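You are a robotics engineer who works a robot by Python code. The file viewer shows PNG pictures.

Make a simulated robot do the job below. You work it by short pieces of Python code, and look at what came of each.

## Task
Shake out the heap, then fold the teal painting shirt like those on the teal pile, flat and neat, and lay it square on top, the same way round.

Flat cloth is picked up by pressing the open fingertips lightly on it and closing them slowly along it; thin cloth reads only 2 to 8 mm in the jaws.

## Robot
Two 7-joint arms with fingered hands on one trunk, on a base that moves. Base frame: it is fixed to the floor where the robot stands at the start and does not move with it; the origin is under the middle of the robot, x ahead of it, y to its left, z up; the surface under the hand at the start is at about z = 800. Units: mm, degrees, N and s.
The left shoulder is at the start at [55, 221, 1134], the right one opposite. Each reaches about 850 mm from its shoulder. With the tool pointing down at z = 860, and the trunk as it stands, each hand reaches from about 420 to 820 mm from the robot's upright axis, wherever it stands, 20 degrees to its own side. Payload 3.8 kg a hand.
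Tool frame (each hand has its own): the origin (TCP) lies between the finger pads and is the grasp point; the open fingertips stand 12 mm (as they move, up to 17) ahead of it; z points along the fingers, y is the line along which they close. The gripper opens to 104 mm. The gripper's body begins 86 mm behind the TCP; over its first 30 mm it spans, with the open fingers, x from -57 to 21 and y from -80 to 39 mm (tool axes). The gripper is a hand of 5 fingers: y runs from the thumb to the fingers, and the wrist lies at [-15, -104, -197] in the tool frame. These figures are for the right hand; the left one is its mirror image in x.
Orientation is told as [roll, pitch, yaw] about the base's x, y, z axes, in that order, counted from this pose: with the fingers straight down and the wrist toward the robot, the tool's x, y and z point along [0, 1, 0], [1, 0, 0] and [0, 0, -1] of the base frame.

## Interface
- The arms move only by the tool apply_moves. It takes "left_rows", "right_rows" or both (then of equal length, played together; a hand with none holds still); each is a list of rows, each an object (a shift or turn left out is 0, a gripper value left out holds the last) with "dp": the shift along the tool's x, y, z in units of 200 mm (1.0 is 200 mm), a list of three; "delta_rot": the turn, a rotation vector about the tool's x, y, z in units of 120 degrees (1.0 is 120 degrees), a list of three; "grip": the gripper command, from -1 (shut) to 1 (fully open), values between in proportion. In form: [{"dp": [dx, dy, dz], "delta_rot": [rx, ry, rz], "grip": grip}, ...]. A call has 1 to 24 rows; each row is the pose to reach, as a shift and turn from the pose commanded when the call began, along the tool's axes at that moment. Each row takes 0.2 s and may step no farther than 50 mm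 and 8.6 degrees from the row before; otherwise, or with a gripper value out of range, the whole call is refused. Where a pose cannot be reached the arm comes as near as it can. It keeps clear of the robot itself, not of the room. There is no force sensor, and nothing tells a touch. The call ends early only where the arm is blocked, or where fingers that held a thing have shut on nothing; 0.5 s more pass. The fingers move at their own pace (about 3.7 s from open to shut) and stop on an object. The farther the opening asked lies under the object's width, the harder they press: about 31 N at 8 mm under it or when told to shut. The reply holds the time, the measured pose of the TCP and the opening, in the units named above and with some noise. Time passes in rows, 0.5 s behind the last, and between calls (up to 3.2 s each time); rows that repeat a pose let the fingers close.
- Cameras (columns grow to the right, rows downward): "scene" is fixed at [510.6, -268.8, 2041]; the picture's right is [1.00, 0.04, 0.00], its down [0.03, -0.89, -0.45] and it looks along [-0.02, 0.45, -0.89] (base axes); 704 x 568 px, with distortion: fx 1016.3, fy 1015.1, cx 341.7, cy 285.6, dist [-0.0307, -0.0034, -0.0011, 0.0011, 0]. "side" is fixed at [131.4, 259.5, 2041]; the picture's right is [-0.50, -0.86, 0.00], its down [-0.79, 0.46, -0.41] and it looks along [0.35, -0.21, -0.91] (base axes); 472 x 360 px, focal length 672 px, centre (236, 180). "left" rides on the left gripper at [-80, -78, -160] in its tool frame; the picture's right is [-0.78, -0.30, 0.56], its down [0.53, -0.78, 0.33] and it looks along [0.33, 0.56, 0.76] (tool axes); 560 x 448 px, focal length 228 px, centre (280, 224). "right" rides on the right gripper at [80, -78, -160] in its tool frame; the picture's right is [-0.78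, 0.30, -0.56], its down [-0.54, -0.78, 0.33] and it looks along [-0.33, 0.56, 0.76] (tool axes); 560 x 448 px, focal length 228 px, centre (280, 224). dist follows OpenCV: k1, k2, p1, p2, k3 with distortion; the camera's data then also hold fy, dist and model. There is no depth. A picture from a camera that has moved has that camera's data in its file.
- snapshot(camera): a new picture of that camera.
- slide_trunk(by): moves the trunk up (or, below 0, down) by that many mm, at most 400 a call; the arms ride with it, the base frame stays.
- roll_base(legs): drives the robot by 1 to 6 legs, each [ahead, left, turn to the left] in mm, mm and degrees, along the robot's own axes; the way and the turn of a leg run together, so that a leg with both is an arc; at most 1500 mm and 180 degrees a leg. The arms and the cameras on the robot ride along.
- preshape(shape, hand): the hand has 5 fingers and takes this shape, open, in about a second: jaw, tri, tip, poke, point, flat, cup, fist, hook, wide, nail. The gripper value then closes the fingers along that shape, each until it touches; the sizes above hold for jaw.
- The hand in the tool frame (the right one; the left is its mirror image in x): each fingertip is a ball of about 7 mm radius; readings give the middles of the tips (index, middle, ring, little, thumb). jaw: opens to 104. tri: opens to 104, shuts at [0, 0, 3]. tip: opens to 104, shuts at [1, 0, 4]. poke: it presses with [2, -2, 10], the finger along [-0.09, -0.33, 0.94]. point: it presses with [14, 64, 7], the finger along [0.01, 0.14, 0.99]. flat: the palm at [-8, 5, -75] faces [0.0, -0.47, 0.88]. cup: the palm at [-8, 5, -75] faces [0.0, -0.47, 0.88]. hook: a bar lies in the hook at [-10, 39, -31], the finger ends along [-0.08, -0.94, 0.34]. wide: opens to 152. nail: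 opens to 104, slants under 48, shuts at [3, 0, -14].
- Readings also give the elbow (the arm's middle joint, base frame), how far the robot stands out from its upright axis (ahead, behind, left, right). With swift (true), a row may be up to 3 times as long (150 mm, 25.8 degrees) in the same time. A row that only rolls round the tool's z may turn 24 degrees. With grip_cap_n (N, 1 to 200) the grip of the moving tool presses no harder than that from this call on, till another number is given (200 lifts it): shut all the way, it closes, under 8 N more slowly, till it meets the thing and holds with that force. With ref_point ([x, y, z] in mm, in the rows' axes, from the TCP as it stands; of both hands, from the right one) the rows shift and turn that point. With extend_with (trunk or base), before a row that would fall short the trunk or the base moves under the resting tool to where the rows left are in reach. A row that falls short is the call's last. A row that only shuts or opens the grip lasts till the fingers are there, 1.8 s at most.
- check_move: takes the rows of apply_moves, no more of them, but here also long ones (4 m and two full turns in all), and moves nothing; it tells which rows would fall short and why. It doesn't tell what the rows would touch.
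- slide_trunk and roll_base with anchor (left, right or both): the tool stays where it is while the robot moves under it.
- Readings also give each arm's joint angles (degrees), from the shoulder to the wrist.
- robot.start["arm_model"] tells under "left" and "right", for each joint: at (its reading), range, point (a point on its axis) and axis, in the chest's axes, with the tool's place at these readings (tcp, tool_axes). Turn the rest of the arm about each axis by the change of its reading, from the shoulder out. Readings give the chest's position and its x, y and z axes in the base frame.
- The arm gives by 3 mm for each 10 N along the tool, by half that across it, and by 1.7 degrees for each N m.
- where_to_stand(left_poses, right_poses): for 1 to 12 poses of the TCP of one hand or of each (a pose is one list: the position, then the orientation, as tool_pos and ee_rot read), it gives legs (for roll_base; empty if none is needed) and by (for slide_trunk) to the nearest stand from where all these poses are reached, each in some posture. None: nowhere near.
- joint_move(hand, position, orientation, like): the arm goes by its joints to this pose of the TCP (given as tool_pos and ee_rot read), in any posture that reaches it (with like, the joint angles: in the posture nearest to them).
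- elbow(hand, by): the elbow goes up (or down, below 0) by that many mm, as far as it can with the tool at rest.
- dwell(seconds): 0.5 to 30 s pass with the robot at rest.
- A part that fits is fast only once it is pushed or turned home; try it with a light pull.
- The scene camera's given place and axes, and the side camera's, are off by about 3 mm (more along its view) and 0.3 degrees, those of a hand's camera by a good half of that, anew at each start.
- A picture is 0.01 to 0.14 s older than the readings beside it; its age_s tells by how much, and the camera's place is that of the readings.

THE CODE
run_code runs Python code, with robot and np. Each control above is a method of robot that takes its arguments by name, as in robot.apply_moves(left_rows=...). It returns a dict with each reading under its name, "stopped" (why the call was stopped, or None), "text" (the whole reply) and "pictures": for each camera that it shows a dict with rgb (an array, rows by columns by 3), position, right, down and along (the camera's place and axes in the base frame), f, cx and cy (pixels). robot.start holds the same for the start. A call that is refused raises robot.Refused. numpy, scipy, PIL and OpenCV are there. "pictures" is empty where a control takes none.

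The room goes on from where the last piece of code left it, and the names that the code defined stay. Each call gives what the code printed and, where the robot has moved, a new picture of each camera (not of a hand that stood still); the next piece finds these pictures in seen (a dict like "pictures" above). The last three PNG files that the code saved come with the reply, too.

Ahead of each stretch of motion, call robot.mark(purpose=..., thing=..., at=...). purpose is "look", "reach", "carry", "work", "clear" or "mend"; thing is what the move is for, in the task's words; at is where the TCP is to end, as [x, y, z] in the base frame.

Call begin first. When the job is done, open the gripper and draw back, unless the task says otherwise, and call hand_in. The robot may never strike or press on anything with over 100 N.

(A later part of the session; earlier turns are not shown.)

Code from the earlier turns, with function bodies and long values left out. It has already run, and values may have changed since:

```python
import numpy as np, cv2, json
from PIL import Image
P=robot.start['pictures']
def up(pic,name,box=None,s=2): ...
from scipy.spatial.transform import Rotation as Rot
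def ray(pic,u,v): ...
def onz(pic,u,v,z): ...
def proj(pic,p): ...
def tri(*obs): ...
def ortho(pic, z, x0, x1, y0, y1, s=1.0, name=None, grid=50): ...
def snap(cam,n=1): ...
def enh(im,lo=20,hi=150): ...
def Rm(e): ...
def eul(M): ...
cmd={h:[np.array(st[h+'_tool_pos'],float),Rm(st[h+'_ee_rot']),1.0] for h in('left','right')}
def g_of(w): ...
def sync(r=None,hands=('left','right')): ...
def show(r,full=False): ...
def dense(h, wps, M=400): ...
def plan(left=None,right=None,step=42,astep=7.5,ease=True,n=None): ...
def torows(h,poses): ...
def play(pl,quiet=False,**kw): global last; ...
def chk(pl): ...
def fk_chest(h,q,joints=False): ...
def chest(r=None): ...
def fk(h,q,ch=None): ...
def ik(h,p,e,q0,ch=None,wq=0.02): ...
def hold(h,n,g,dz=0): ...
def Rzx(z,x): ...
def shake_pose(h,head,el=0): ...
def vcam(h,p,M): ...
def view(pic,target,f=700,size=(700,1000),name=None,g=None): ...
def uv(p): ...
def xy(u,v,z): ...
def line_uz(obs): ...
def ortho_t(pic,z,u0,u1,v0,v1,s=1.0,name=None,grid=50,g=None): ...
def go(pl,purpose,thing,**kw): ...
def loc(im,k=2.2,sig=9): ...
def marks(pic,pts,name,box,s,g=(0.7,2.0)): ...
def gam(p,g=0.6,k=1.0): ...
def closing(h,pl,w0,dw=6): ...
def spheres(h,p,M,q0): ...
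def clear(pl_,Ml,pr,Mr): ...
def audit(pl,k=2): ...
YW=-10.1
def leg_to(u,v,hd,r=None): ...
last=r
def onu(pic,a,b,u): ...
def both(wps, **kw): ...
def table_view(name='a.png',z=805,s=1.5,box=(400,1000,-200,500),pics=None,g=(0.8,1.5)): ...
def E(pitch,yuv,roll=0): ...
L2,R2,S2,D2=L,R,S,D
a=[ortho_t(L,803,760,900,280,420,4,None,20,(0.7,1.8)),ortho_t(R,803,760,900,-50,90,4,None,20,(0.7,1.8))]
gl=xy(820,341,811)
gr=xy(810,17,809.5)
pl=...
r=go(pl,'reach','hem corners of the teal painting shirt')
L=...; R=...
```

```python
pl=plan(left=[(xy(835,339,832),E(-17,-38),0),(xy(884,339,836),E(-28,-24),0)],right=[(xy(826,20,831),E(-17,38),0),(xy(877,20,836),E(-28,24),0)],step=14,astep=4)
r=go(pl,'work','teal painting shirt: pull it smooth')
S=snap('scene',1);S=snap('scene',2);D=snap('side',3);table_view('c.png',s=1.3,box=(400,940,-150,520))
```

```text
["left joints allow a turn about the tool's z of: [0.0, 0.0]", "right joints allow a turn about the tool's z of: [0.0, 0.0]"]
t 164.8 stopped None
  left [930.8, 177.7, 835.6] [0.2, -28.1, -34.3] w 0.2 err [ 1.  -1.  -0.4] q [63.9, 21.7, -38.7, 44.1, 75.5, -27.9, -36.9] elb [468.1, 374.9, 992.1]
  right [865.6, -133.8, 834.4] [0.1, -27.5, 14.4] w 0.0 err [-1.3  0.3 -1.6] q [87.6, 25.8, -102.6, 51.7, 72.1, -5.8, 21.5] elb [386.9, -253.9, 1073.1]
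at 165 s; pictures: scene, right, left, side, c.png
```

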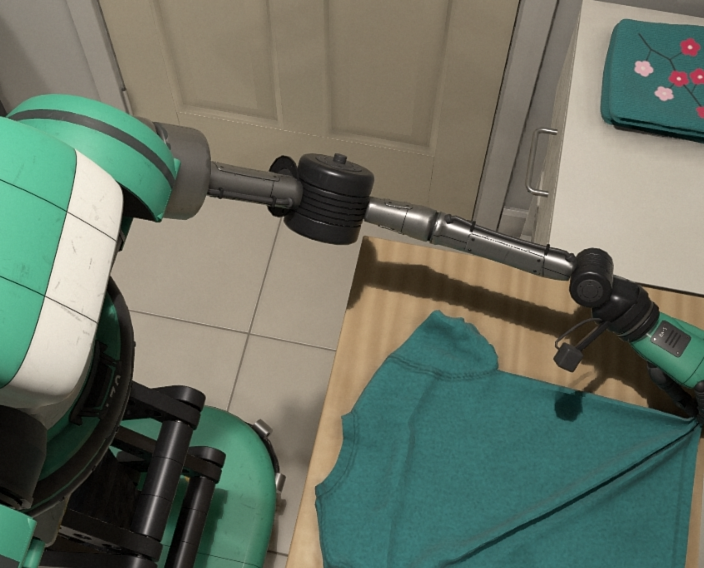

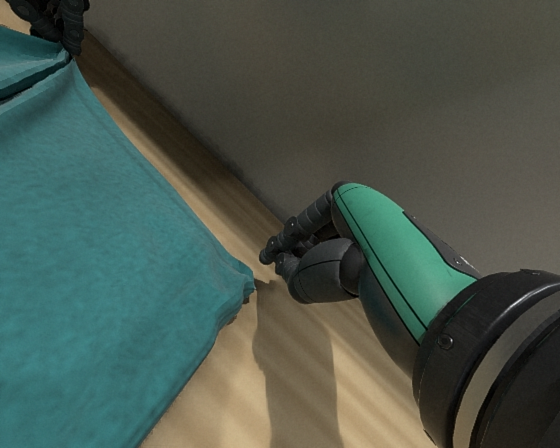

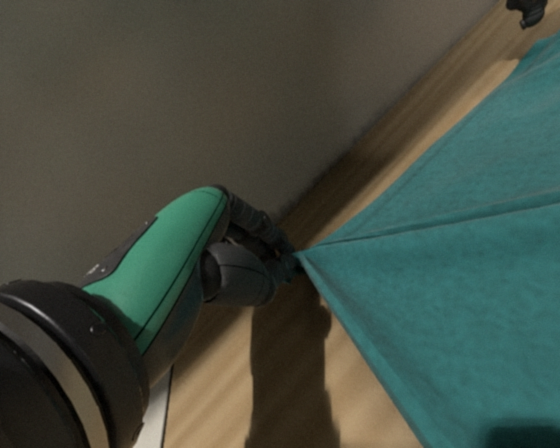

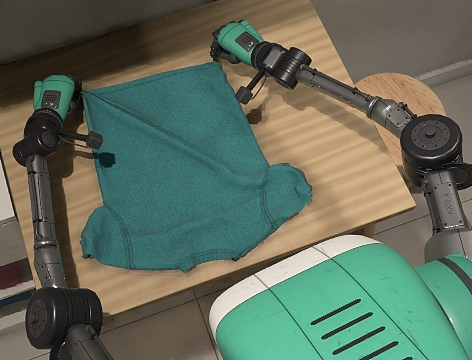

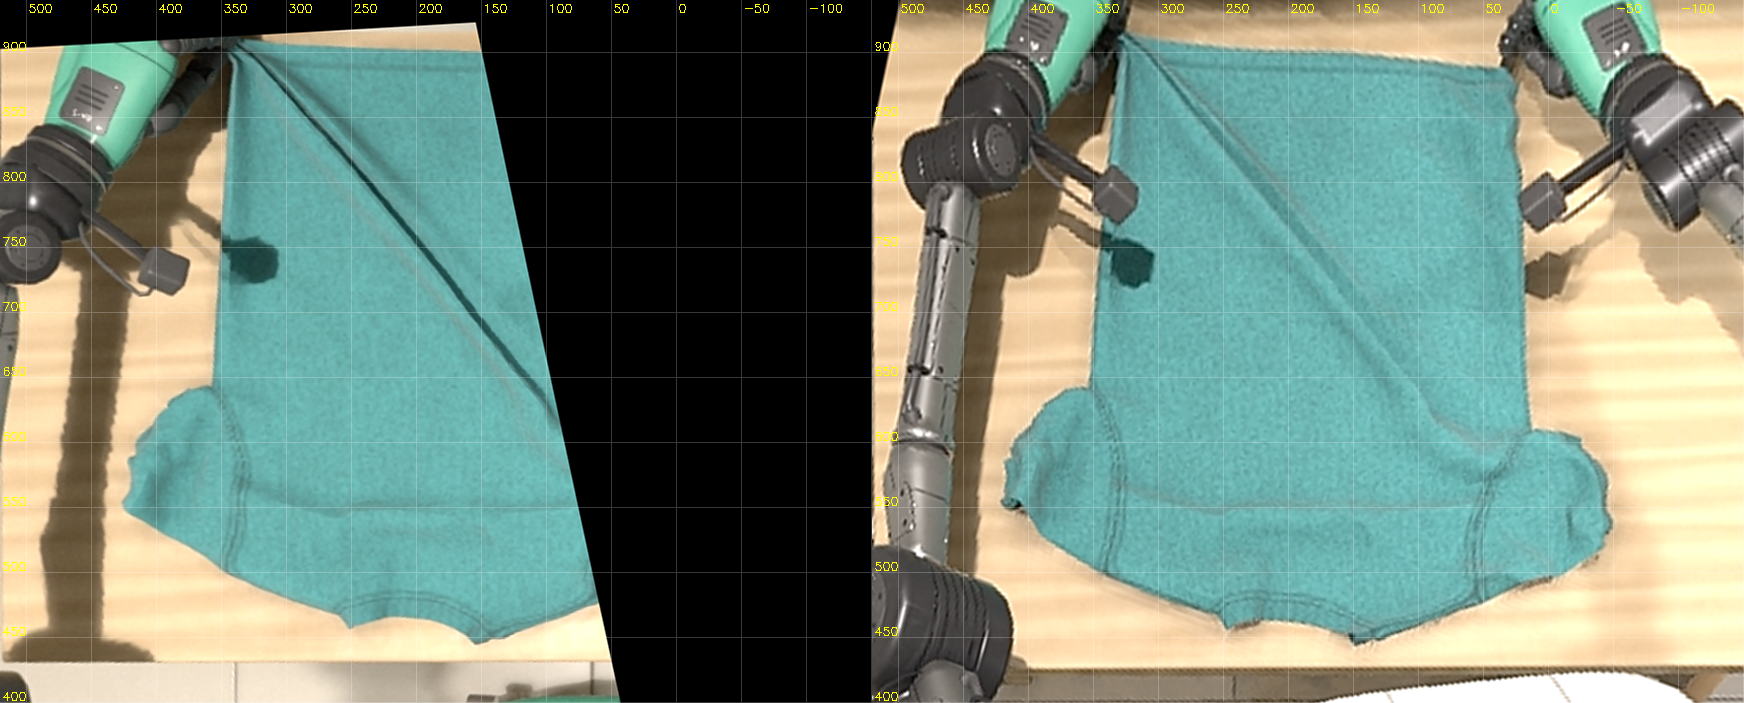

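```python
pl=plan(left=[(xy(884,343,817),E(-26,-24),0)],right=[(xy(865,10,860),E(-26,26),30)],step=14)
for h in pl: pl[h].append((pl[h][-1][0],pl[h][-1][1],g_of(30)))
r=go(pl,'clear','hem corner of the teal painting shirt',quiet=True)
pl=plan(left=[(xy(870,352,865),E(-24,-28),40),(xy(600,470,935),E(0,-62),44)],right=[(xy(835,0,885),E(-22,30),40),(xy(560,-95,935),E(0,62),44)],step=40)
r=go(pl,'reach','cuffs of the teal painting shirt')
S=snap('scene',4);D=snap('side',5);table_view('c.png',s=1.3,box=(400,940,-150,520))
L=snap('left',5);R=snap('right',5)
a=[ortho_t(L,808,470,680,280,460,3.6,None,20,(0.7,1.8)),ortho_t(R,808,450,660,-80,100,3.6,None,20,(0.7,1.8))]
Image.fromarray(np.hstack(a)).save('a.png')
```

```text
["left joints allow a turn about the tool's z of: [0.0, 0.0]", "right joints allow a turn about the tool's z of: [0.0, 0.0]"]
["left joints allow a turn about the tool's z of: [130.0, -200.0]", "right joints allow a turn about the tool's z of: [180.0, -160.0]"]
t 169.6 stopped None
  left [674.2, 356.8, 934.5] [0.0, -0.2, -72.0] w 44.1 err [ 1.1 -0.7 -0.5] q [49.2, 69.3, -29.7, 95.6, 101.9, -77.4, -46.1] elb [354.1, 575.0, 1062.0]
  right [534.0, -192.9, 935.1] [0.2, 0.3, 52.2] w 43.3 err [-0.7 -1.2  0.1] q [101.5, 79.0, -93.1, 114.6, 108.9, -57.1, -32.1] elb [174.1, -400.2, 1137.2]
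at 170 s; pictures: scene, right, left, side, c.png, a.png
```

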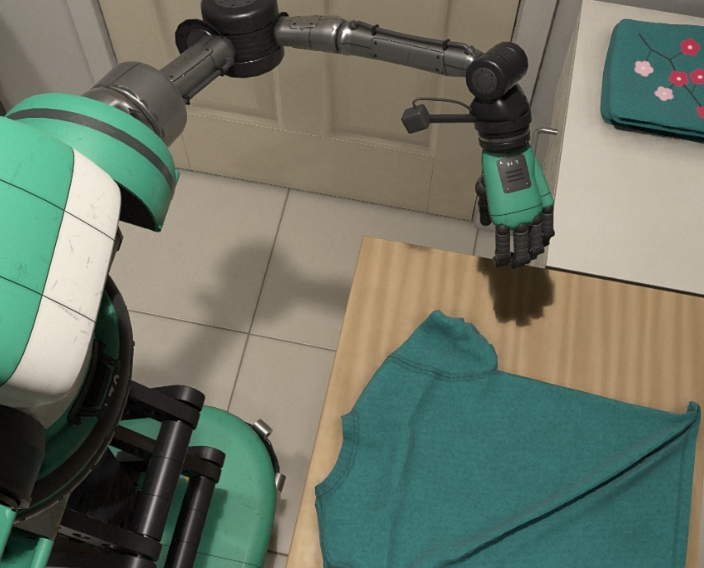

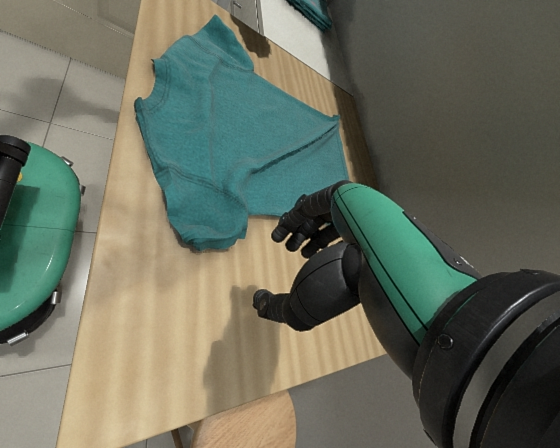

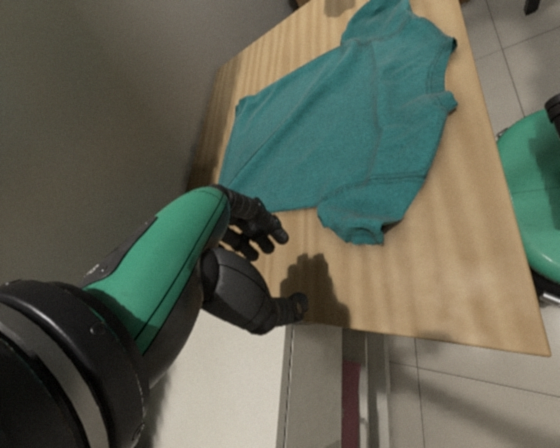

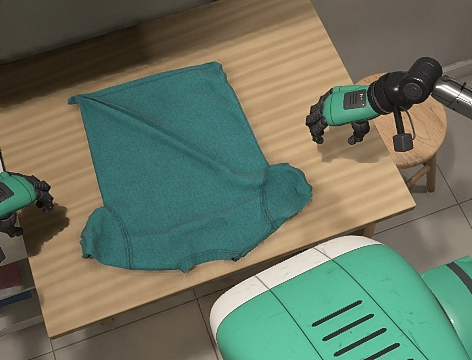

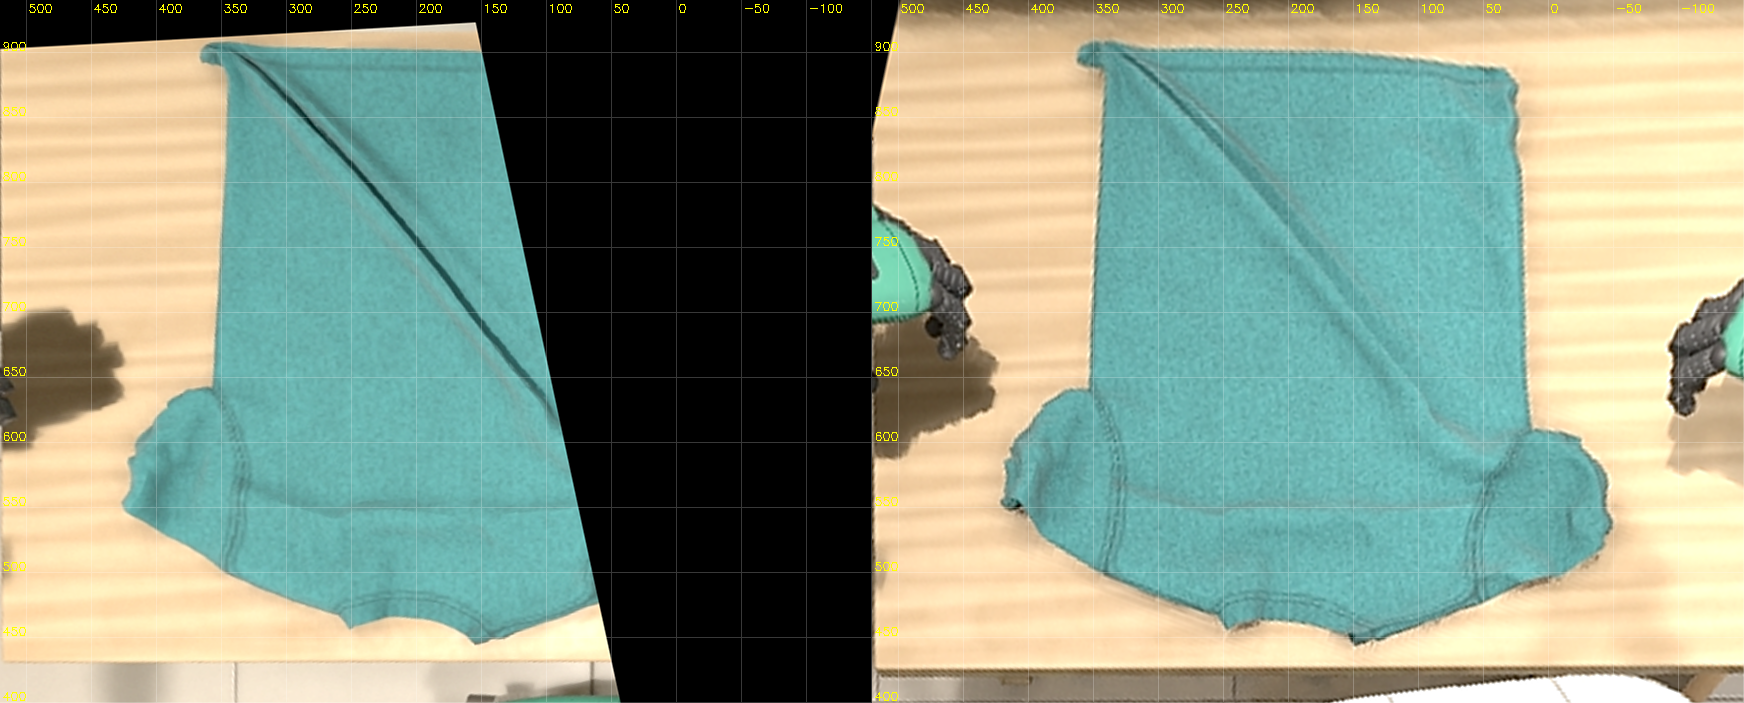

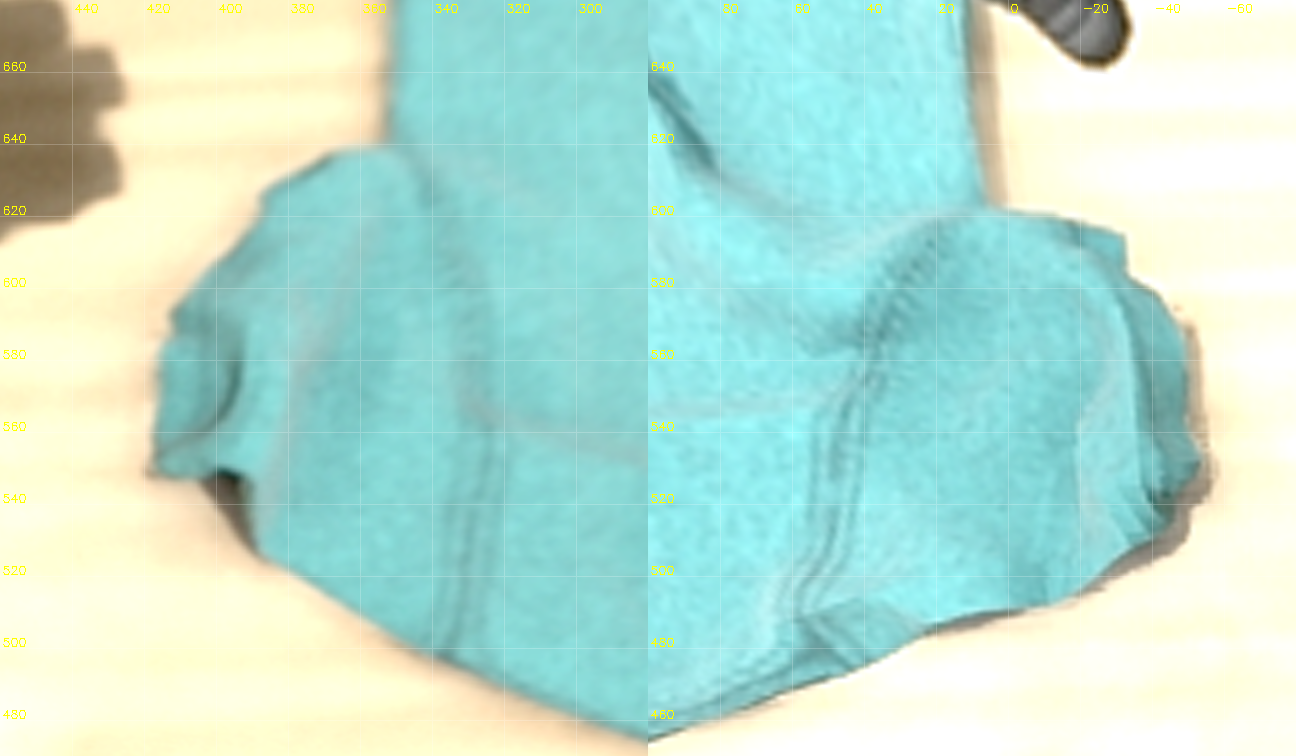

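```python
Rb=R;Lb=L
up(gam(S,0.55,2),'a.png',(60,340,310,568),4)
up(gam(R2,0.55,2),'b.png',(0,130,200,448),3.2)
up(gam(P['side'],0.7,1.2),'c.png',(0,150,472,360),3)
print(uv(onz(P['side'],366,248,0)),uv(onz(P['side'],310,247,0)),uv(onz(P['side'],310,247,700)),uv(onz(P['side'],370,226,760)))
```

```text
[ 575.6 -342.9    0. ] [ 640.2 -176.8    0. ] [449.4 -20.6 700. ] [ 432.3 -138.7  760. ]
at 170 s; pictures: a.png, b.png, c.png
```

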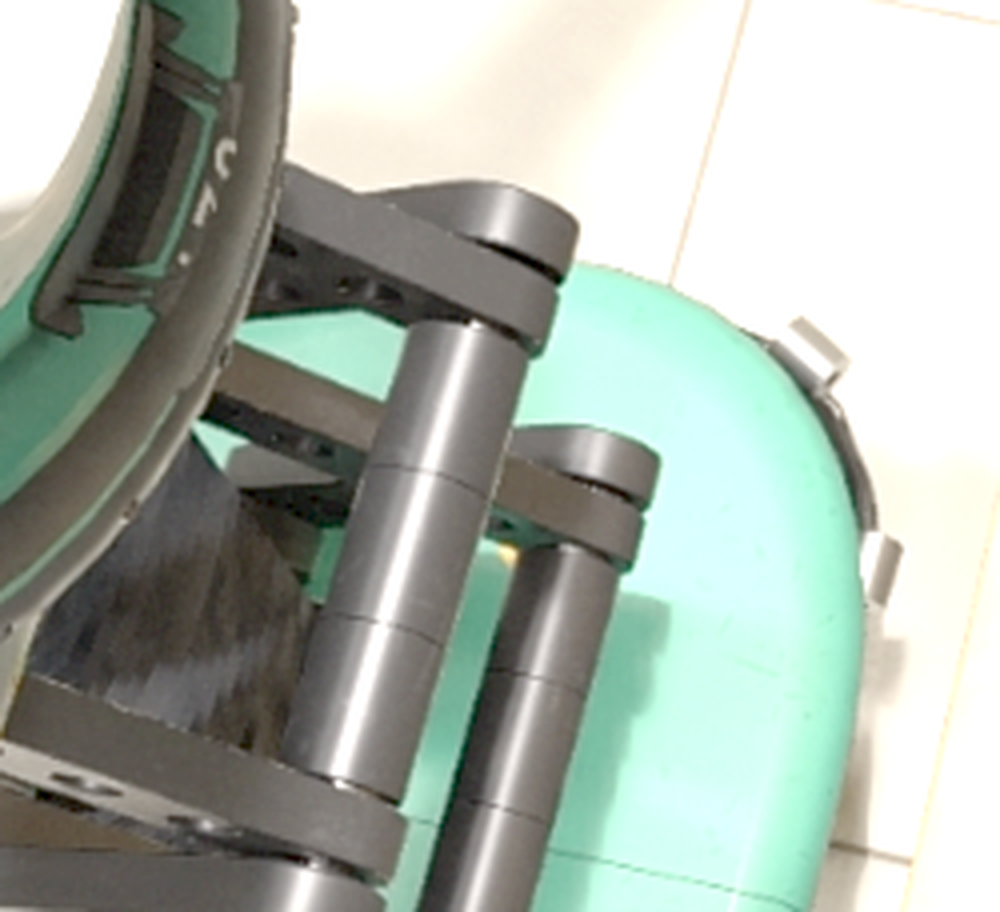

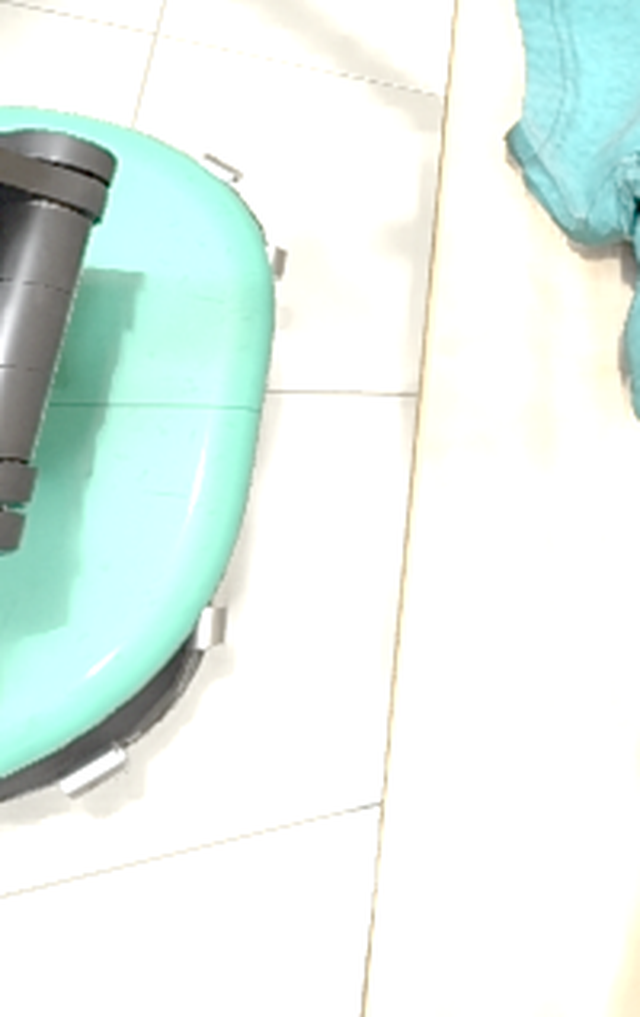

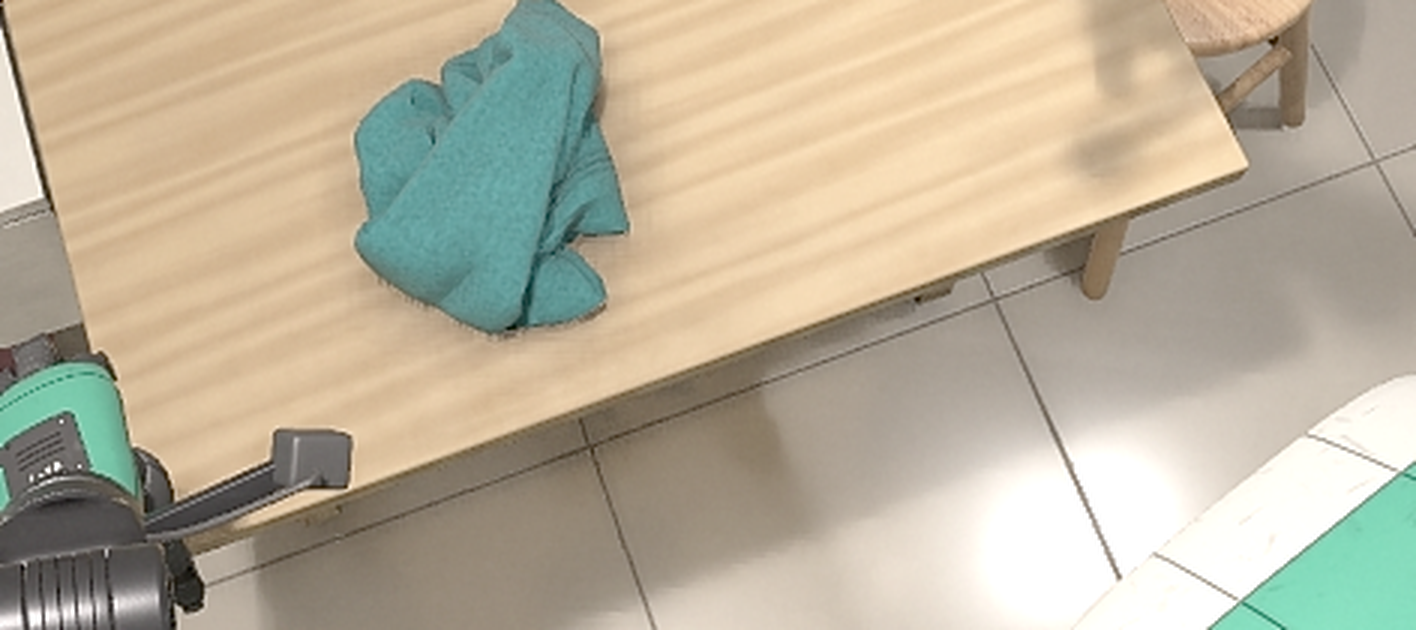

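```python
print('link',uv(tri((S,225,455),(R2,36,180))[0]),'base front',uv(tri((S,262,566),(R2,82,258))[0]),'wheel',uv(tri((S,265,427),(R2,70,182))[0]))
print('upper link',uv(onz(S,205,398,700)),uv(onz(S,205,398,800)),'robot',uv(list(last['robot x, y, heading'][:2])+[0]))
def chest_at(u,v,hd,dz=0):
    c,A=chest(robot.start);Rz=Rot.from_euler('z',hd+YW,degrees=True).as_matrix()
    return xy(u,v,dz)+Rz@(c-[-0.1,2.1,0]),Rz@A
def reach(h,ch,poses,q0=None):
    q=np.array(q0 if q0 is not None else ([55,45,-35,90,60,-55,0]),float);out=[]
    for p,e in poses:
        q,er=ik(h,p,e,q,ch,0.03);J=fk(h,q,ch)[2];out.append((q.round().astype(int).tolist(),er,uv(J[3]).round().astype(int).tolist()))
    return out
for stn in [(170,110,-25),(170,80,-30),(150,80,-35)]:
    ch=chest_at(*stn);print(stn)
    for o in reach('left',ch,[(xy(868,38,810),E(0,-65)),(xy(888,15,825),E(-8,-65)),(xy(890,75,860),E(-5,-75)),(xy(890,125,815),E(0,-75))]): print('  L',o)
    for o in reach('right',ch,[(xy(520,-30,810),E(0,70)),(xy(510,110,930),E(0,75)),(xy(500,235,820),E(0,80))]): print('  R',o)
```

```text
link [250.6 275.8 420. ] base front [294.6 208.3 -99.1] wheel [256.6 434.8 114.2]
upper link [257.3 273.3 700. ] [279.1 239.9 800. ] robot [103.5 138.1   0. ]
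(170, 110, -25)
  L ([61, 33, -40, 63, 68, -63, -30], 0.0, [566, 326, 994])
  L ([61, 31, -37, 59, 71, -57, -35], 0.0, [567, 315, 992])
  L ([65, 35, -35, 56, 79, -70, -49], 0.0, [576, 334, 1014])
  L ([62, 38, -35, 53, 79, -71, -54], 0.0, [570, 348, 1008])
  R ([50, 33, -59, 113, 72, -71, -32], 0.0, [232, -318, 949])
  R ([64, 10, -63, 113, 70, -83, -11], 0.0, [340, -242, 979])
  R ([57, -6, -79, 96, 57, -70, -14], 0.0, [347, -155, 946])
(170, 80, -30)
  L ([52, 46, -36, 72, 73, -62, -29], 0.0, [569, 330, 994])
  L ([53, 43, -33, 69, 76, -57, -34], 0.0, [570, 319, 989])
  L ([56, 48, -30, 65, 85, -70, -49], 0.0, [577, 335, 1012])
  L ([53, 50, -30, 61, 85, -70, -54], 0.0, [570, 348, 1008])
  R ([53, 23, -64, 108, 70, -72, -31], 0.0, [236, -322, 944])
  R ([65, 0, -66, 107, 68, -82, -12], 0.0, [336, -242, 982])
  R ([58, -16, -82, 88, 58, -68, -16], 0.0, [338, -153, 956])
(150, 80, -35)
  L ([49, 51, -32, 71, 76, -61, -31], 0.0, [564, 322, 1000])
  L ([50, 48, -29, 68, 79, -56, -36], 0.0, [565, 312, 995])
  L ([53, 53, -26, 63, 87, -70, -51], 0.0, [572, 326, 1018])
  L ([50, 54, -26, 58, 87, -70, -57], 0.0, [566, 336, 1014])
  R ([56, 14, -66, 99, 71, -74, -36], 0.0, [220, -299, 945])
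  R ([67, -7, -67, 98, 70, -82, -18], 0.0, [306, -225, 990])
  R ([58, -22, -83, 79, 61, -68, -23], 0.0, [308, -135, 966])
at 170 s; pictures: none, as the robot has not moved
```

```python
lg=leg_to(165,120,YW-24);print(lg)
robot.mark(purpose='reach',thing='right side of the teal painting shirt',at=[round(x) for x in xy(525,-28,810)])
r=robot.roll_base(legs=[lg]);last=r;sync();show(r);print(r['robot x, y, heading'],uv(list(r['robot x, y, heading'][:2])+[0]))
gl=xy(862,38,811);gr=xy(527,-26,810)
pl=plan(left=[(gl+[0,0,60],E(0,-66),40)],right=[(gr+[0,0,60],E(0,76),42)],step=40)
audit(pl,3)
r=go(pl,'reach','right cuff and right hem corner of the teal painting shirt')
L=snap('left',4);R=snap('right',4)
a=[ortho_t(L,805,760,940,-30,150,3.6,None,20,(0.7,1.8)),ortho_t(R,808,440,620,-80,100,3.6,None,20,(0.7,1.8))]
Image.fromarray(np.hstack(a)).save('a.png')
```

```text
[64.39786710631321, -5.052855779568399, -24.200000000000003]
t 171.6 stopped None
  left [780.2, 82.7, 934.6] [-0.1, -0.1, -96.1] w 44.1 err [0. 0. 0.] q [49.3, 69.2, -29.7, 95.6, 101.8, -77.5, -46.0] elb [577.1, 412.0, 1062.0]
  right [428.5, -362.2, 934.7] [0.3, 0.3, 28.1] w 43.3 err [0. 0. 0.] q [101.5, 78.9, -93.1, 114.5, 108.9, -57.1, -32.1] elb [16.0, -404.1, 1137.0]
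[185.9, 84.1, -33.8] [168.3 115.4   0. ]
[761.3 205.4 930.1] [ 488.4 -263.2  930.1] sep 542 (444, (1, 1), 0.0, 0.0)
[807.8 128.1 902.8] [ 506.2 -153.7  902.4] sep 413 (317, (2, 1), 0.0, 0.0)
[854.3  50.9 875.5] [524.  -44.2 874.6] sep 344 (188, (6, 2), 0.1, 0.0)
[862.  38. 871.] [527. -26. 870.] sep 341 (176, (6, 2), 0.1, 0.0)
["left joints allow a turn about the tool's z of: [30.0, -130.0]", "right joints allow a turn about the tool's z of: [180.0, -160.0]"]
t 173.7 stopped None
  left [855.0, -114.0, 871.9] [0.1, 0.1, -76.2] w 39.0 err [-0.3 -0.2  0.9] q [69.2, 32.6, -45.2, 63.1, 70.9, -67.3, -26.9] elb [621.1, 229.0, 1024.8]
  right [513.5, -117.1, 870.1] [0.3, 0.0, 65.9] w 42.6 err [-0.8  0.9  0.1] q [94.4, 39.8, -96.2, 111.1, 104.9, -51.3, -36.7] elb [210.9, -394.8, 1111.8]
at 174 s; pictures: scene, right, left, side, a.png
```

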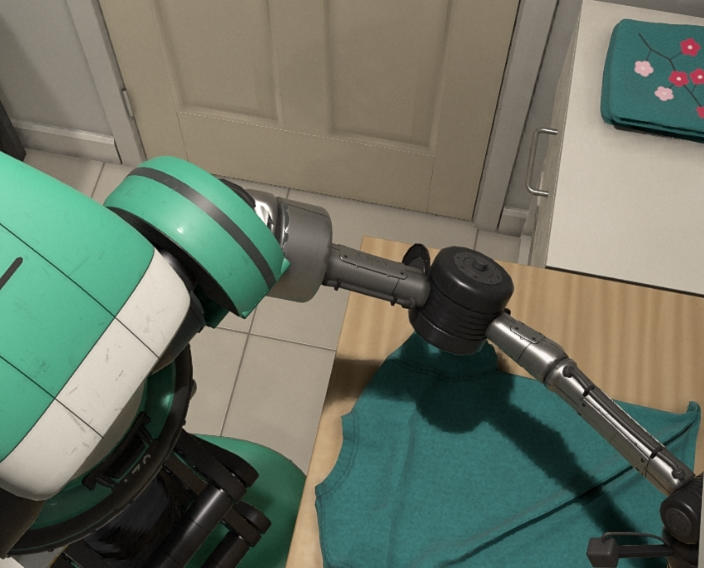

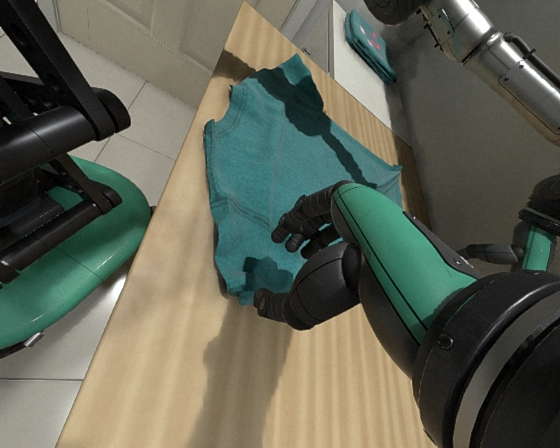

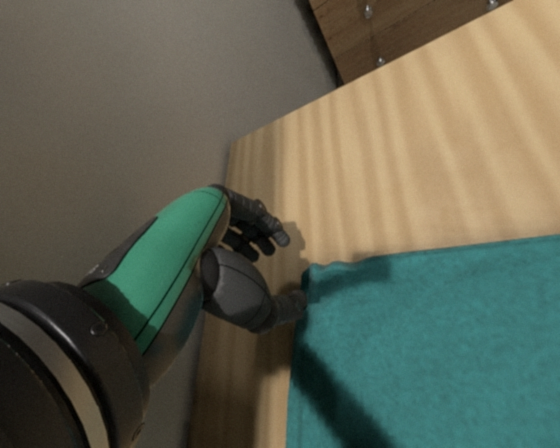

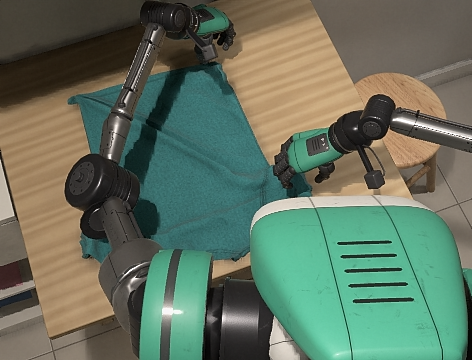

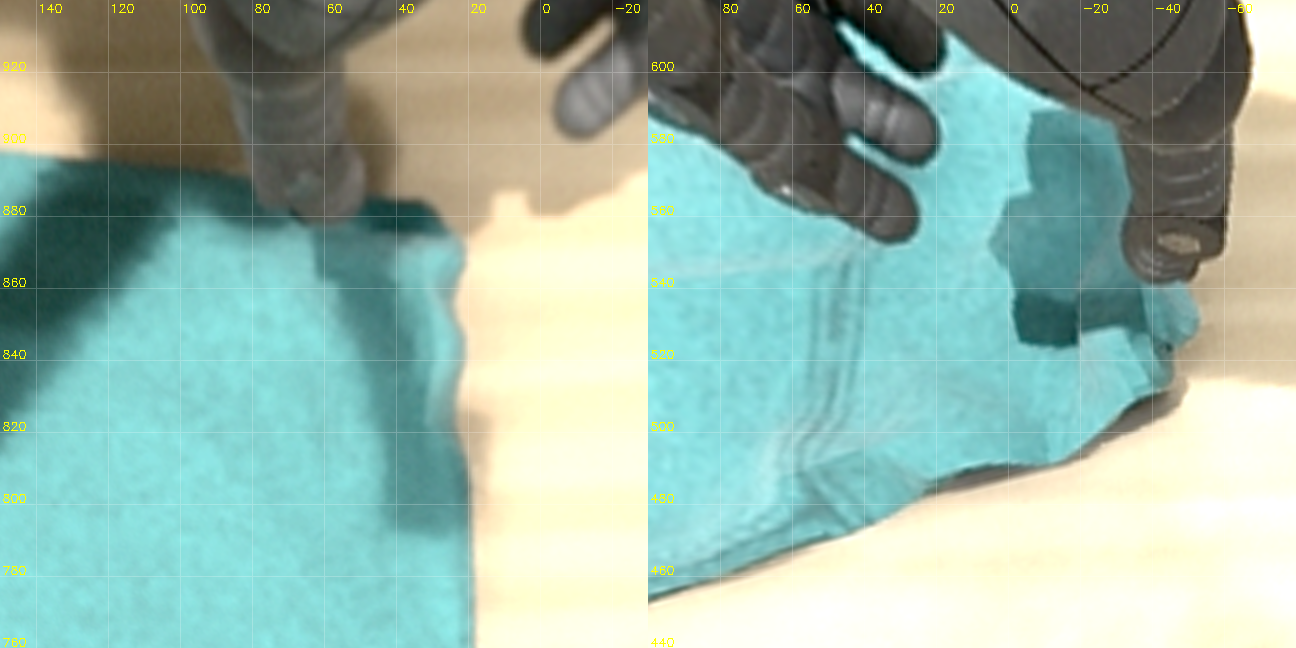

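```python
def closing2(h,pl,w0,shift=0,dw=6):
    p,M,g=pl[h][-1];ws=list(np.arange(w0-dw,3,-dw))+[0]
    pl[h]+=[(p+M[:,1]*shift*min(1,(i+0.0)/(len(ws)-1)),M,g_of(w)) for i,w in enumerate(ws)]+[(p+M[:,1]*shift,M,-1.)]
gl=xy(857,33,810);gr=xy(527,-31,809)
pl=plan(left=[(gl,E(0,-66),42)],right=[(gr,E(0,76),42)],step=18)
closing2('left',pl,42,0);closing2('right',pl,42,13)
r=go(pl,'reach','right cuff and right hem corner of the teal painting shirt');print(r['left_fingertips'],r['right_fingertips'])
pl=plan(left=[(xy(862,30,820),E(-2,-66),0),(xy(871,18,822),E(-4,-66),0)],step=7)
r=go(pl,'work','teal painting shirt: pull it smooth')
S=snap('scene',2);D=snap('side',3);table_view('c.png',s=1.3,box=(400,940,-150,520))
```

```text
["left joints allow a turn about the tool's z of: [30.0, -120.0]", "right joints allow a turn about the tool's z of: [180.0, -150.0]"]
t 177.4 stopped None
  left [849.9, -117.4, 811.8] [0.2, -0.2, -76.2] w 8.0 err [0.4 0.4 1.8] q [64.2, 30.7, -45.6, 60.1, 69.9, -61.1, -30.0] elb [610.0, 224.8, 1003.0]
  right [517.8, -110.9, 808.6] [0.2, 0.0, 65.9] w 6.3 err [-0.9  0.2 -0.4] q [88.7, 36.8, -99.9, 106.8, 100.3, -46.0, -39.1] elb [222.1, -386.9, 1085.1]
[[-6.0, 11.8, 4.6], [10.4, 11.3, 3.3], [28.1, 7.4, 0.3], [42.7, 9.1, -12.5], [-0.3, 2.2, -3.5]] [[13.0, 7.6, 3.1], [-11.6, 11.2, 3.0], [-26.6, 7.3, 0.9], [-43.6, 7.5, -12.5], [-0.7, 1.8, -1.8]]
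["left joints allow a turn about the tool's z of: [20.0, -120.0]"]
t 179.1 stopped None
  left [860.4, -135.0, 823.1] [-0.1, -3.7, -76.3] w 3.2 err [-0.3  0.   1.1] q [65.7, 28.1, -44.0, 55.8, 71.5, -59.2, -33.4] elb [611.0, 211.2, 1006.0]
  right [518.2, -111.1, 809.9] [0.1, -0.1, 65.9] w 2.9 err [-0.5 -0.   0.9] q [88.8, 36.9, -99.8, 107.0, 100.3, -45.9, -39.0] elb [221.0, -386.8, 1086.1]
at 179 s; pictures: scene, right, left, side, c.png
```

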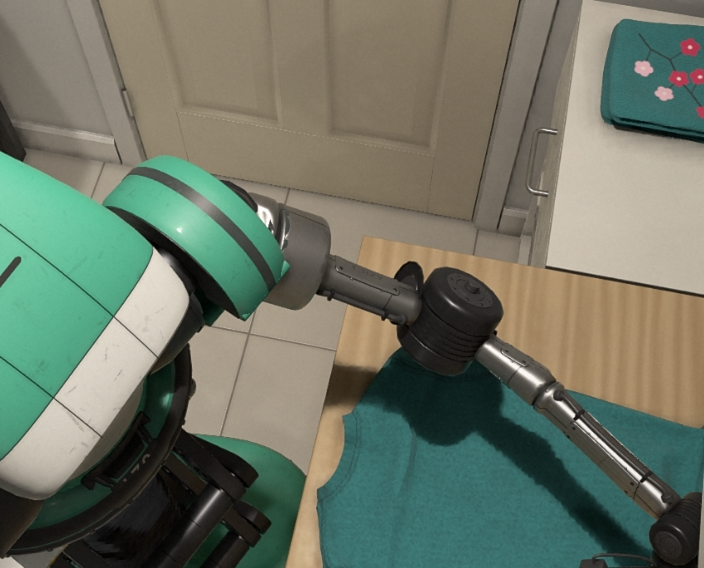

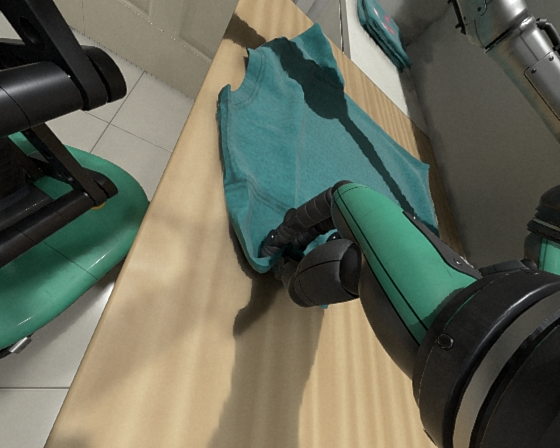

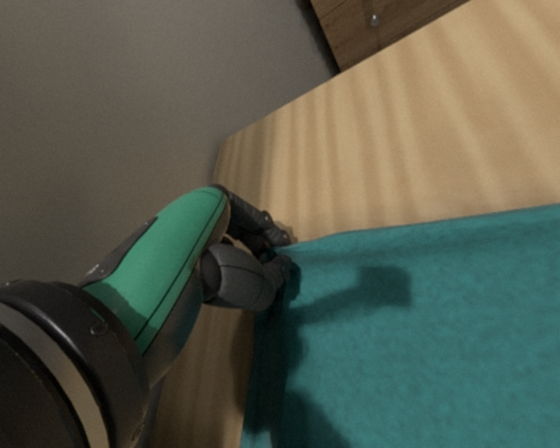

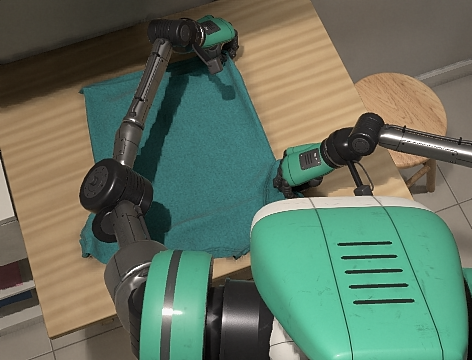

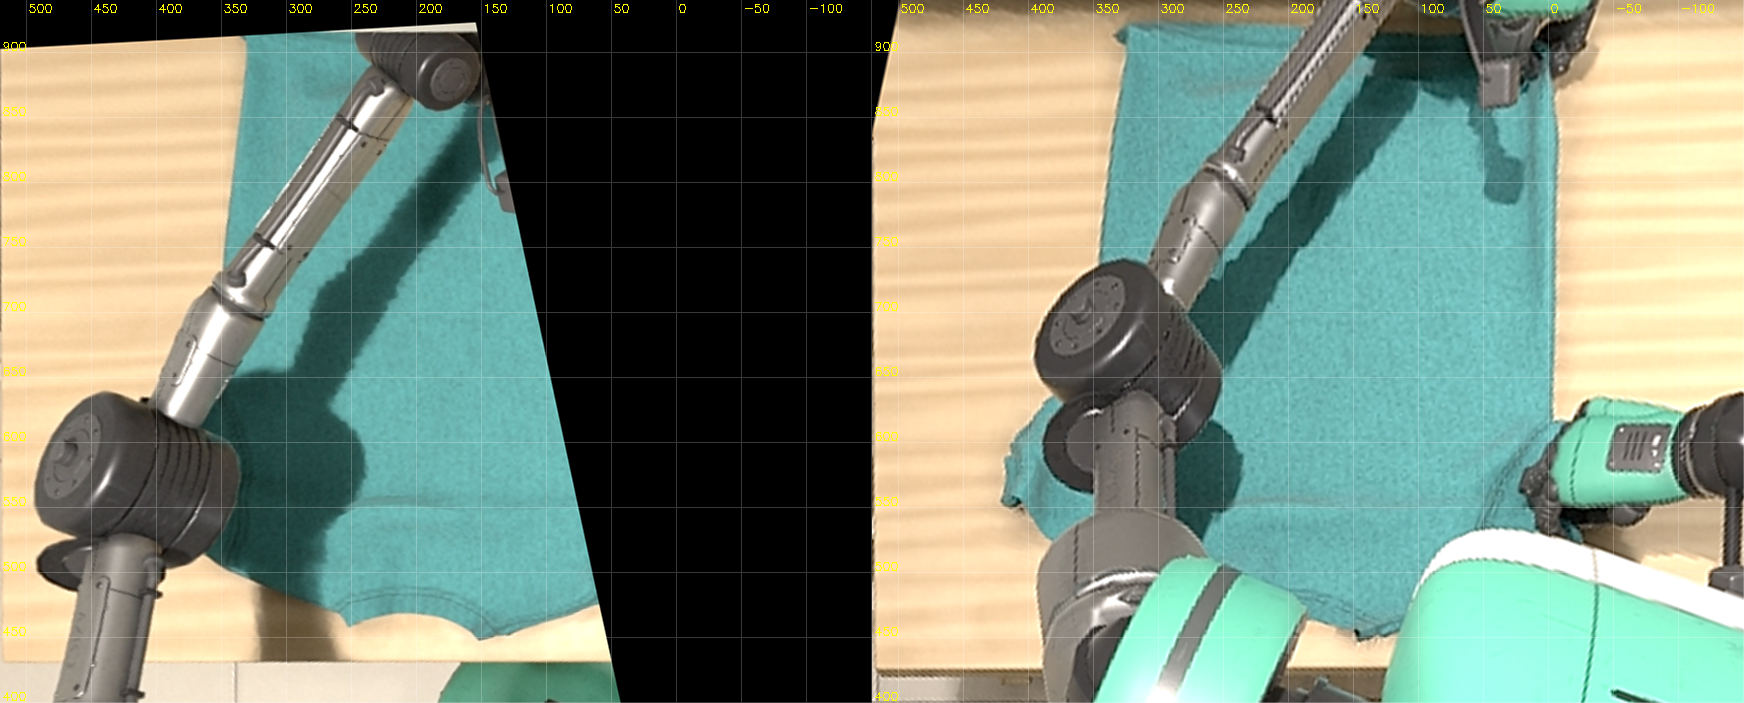

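```python
def arc(p0,p1,hgt,ts,e0,e1):
    out=[]
    for t in ts:
        a=np.pi*t;s=(1-np.cos(a))/2;s=0.75*s+0.25*t
        out.append((p0+(p1-p0)*s+np.array([0,0,hgt*np.sin(a)]),tuple(np.array(e0)+(np.array(e1)-np.array(e0))*t),0))
    return out
ts=np.linspace(0,1,9)[1:]
pl=plan(left=arc(cmd['left'][0],xy(878,84,823),26,ts,E(-4,-66),E(0,-80)),right=arc(cmd['right'][0],xy(551,184,826),78,ts,E(0,76),E(0,80)),step=20)
audit(pl,4)
r=go(pl,'work','teal painting shirt: fold the right side in')
S=snap('scene',1);S=snap('scene',2);D=snap('side',3);L=snap('left',2);R=snap('right',2)
table_view('c.png',z=810,s=1.3,box=(400,940,-50,420),pics=(S,D,L))
```

```text
[871.1  18.9 825.1] [530.4 -15.7 818.5] sep 342 (170, (6, 2), 0.0, 0.0)
[872.8  34.6 844.2] [535.4  32.6 879.1] sep 339 (151, (6, 2), 0.0, 0.0)
[875.4  59.3 847.5] [543.2 108.2 893.9] sep 339 (114, (9, 2), 0.0, 0.0)
[877.6  80.3 832.4] [549.8 172.8 853.4] sep 341 (71, (9, 2), 0.1, 0.0)
[878.  84. 823.] [551. 184. 826.] sep 342 (77, (9, 2), 0.1, 0.1)
["left joints allow a turn about the tool's z of: [10.0, -140.0]", "right joints allow a turn about the tool's z of: [130.0, -70.0]"]
t 182.7 stopped None
  left [878.9, -71.3, 823.8] [0.1, -0.1, -89.8] w 3.2 err [-0.2 -0.   0.8] q [69.2, 29.9, -41.3, 45.9, 79.8, -70.8, -56.7] elb [618.9, 216.0, 1022.9]
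  right [573.8, 85.5, 825.6] [0.1, 0.0, 70.0] w 1.7 err [-0.9  1.  -0.4] q [91.3, 2.3, -101.1, 91.5, 93.5, -43.2, -18.9] elb [352.0, -271.0, 1089.8]
at 183 s; pictures: scene, right, left, side, c.png
```

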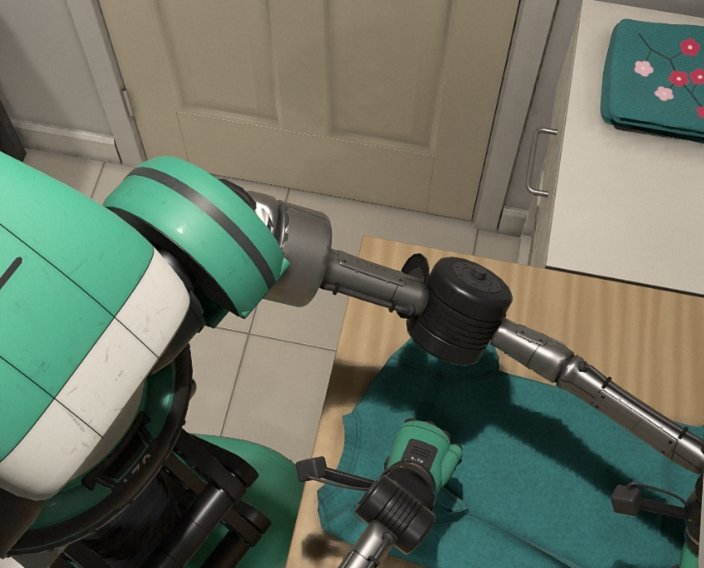

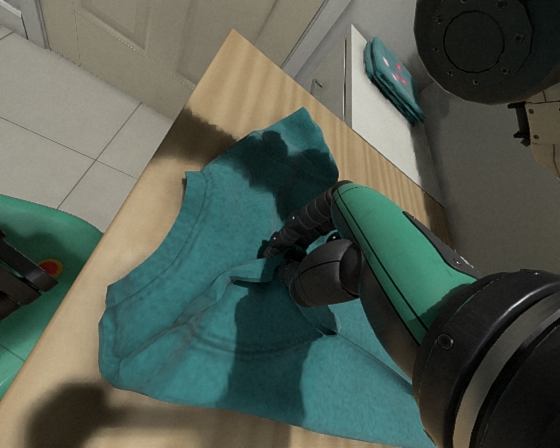

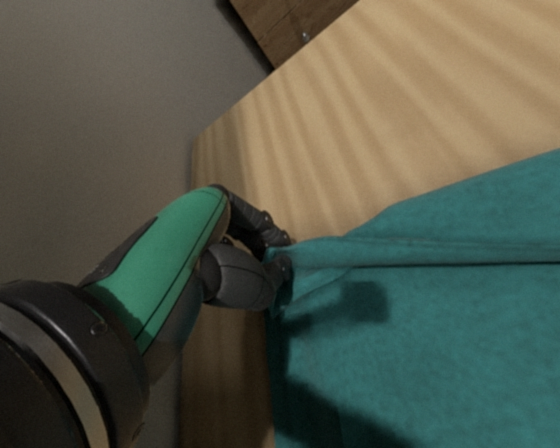

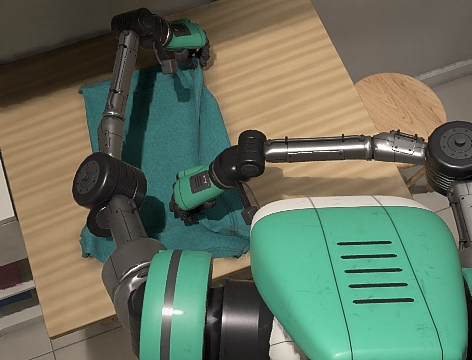

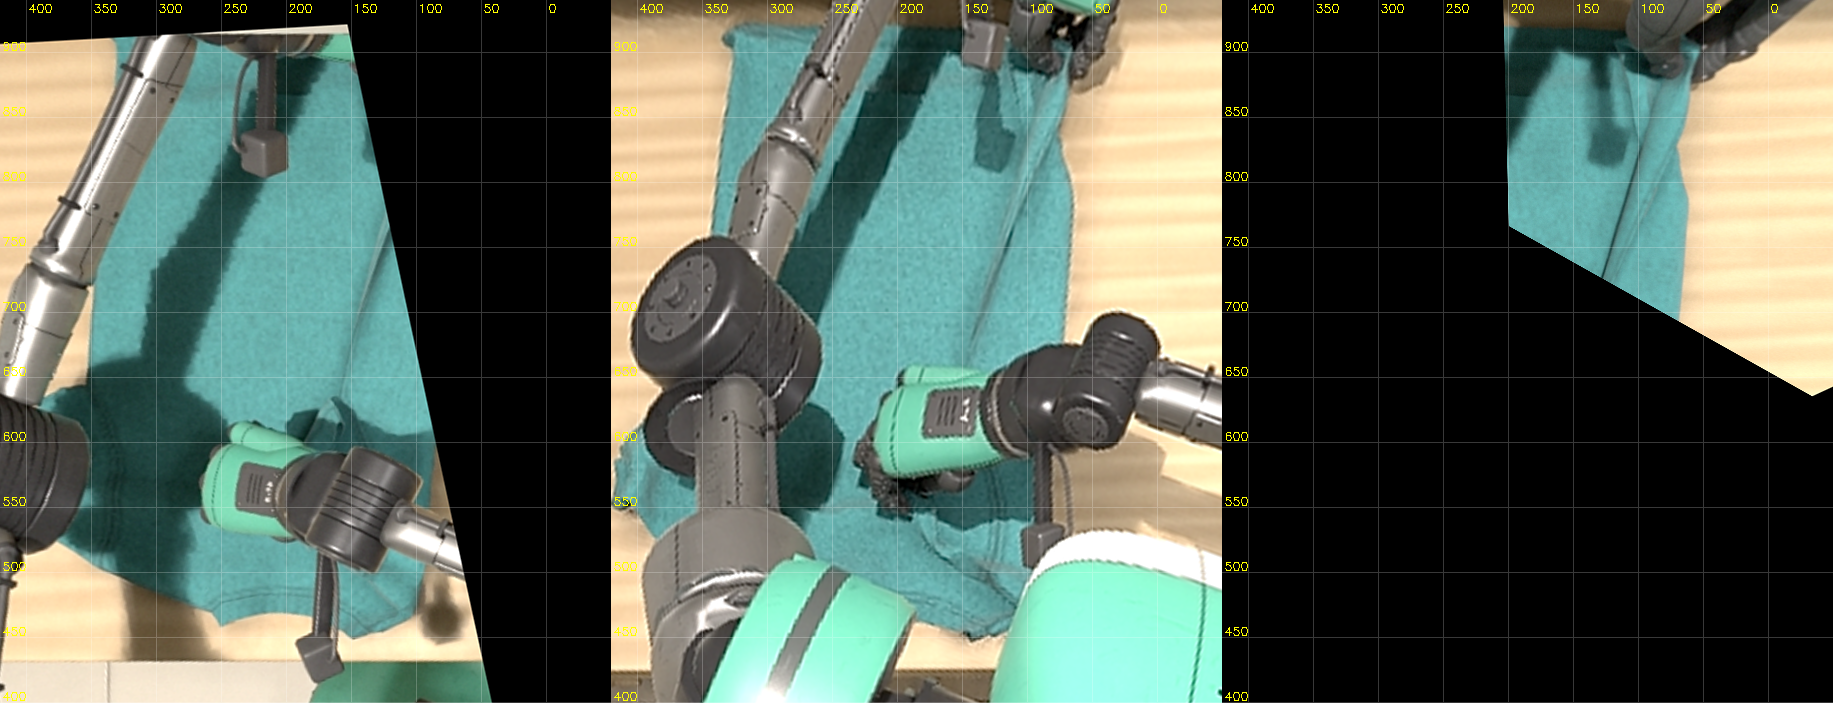

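```python
pl=plan(left=[(xy(874,62,846),E(0,-76),0),(xy(870,26,856),E(0,-72),0),(xy(873,56,866),E(0,-75),0),(xy(878,96,851),E(0,-78),0),(xy(880,115,823),E(-3,-80),0)],step=16)
r=go(pl,'work','teal painting shirt: fold the right side in')
S=snap('scene',1);D=snap('side',3);L=snap('left',3)
table_view('c.png',z=810,s=2,box=(600,960,-20,360),pics=(D,L))
```

```text
["left joints allow a turn about the tool's z of: [10.0, -160.0]"]
t 185.6 stopped None
  left [886.2, -40.7, 822.9] [0.0, -3.3, -90.0] w 3.2 err [-0.3  0.4 -0.1] q [66.0, 34.5, -38.7, 48.6, 84.3, -70.8, -60.5] elb [618.1, 243.0, 1016.8]
  right [574.2, 85.1, 825.4] [0.1, 0.0, 69.9] w 1.7 err [-0.5  0.6 -0.6] q [91.3, 2.3, -101.0, 91.5, 93.5, -43.2, -19.0] elb [352.0, -271.0, 1089.8]
at 186 s; pictures: scene, left, side, c.png
```

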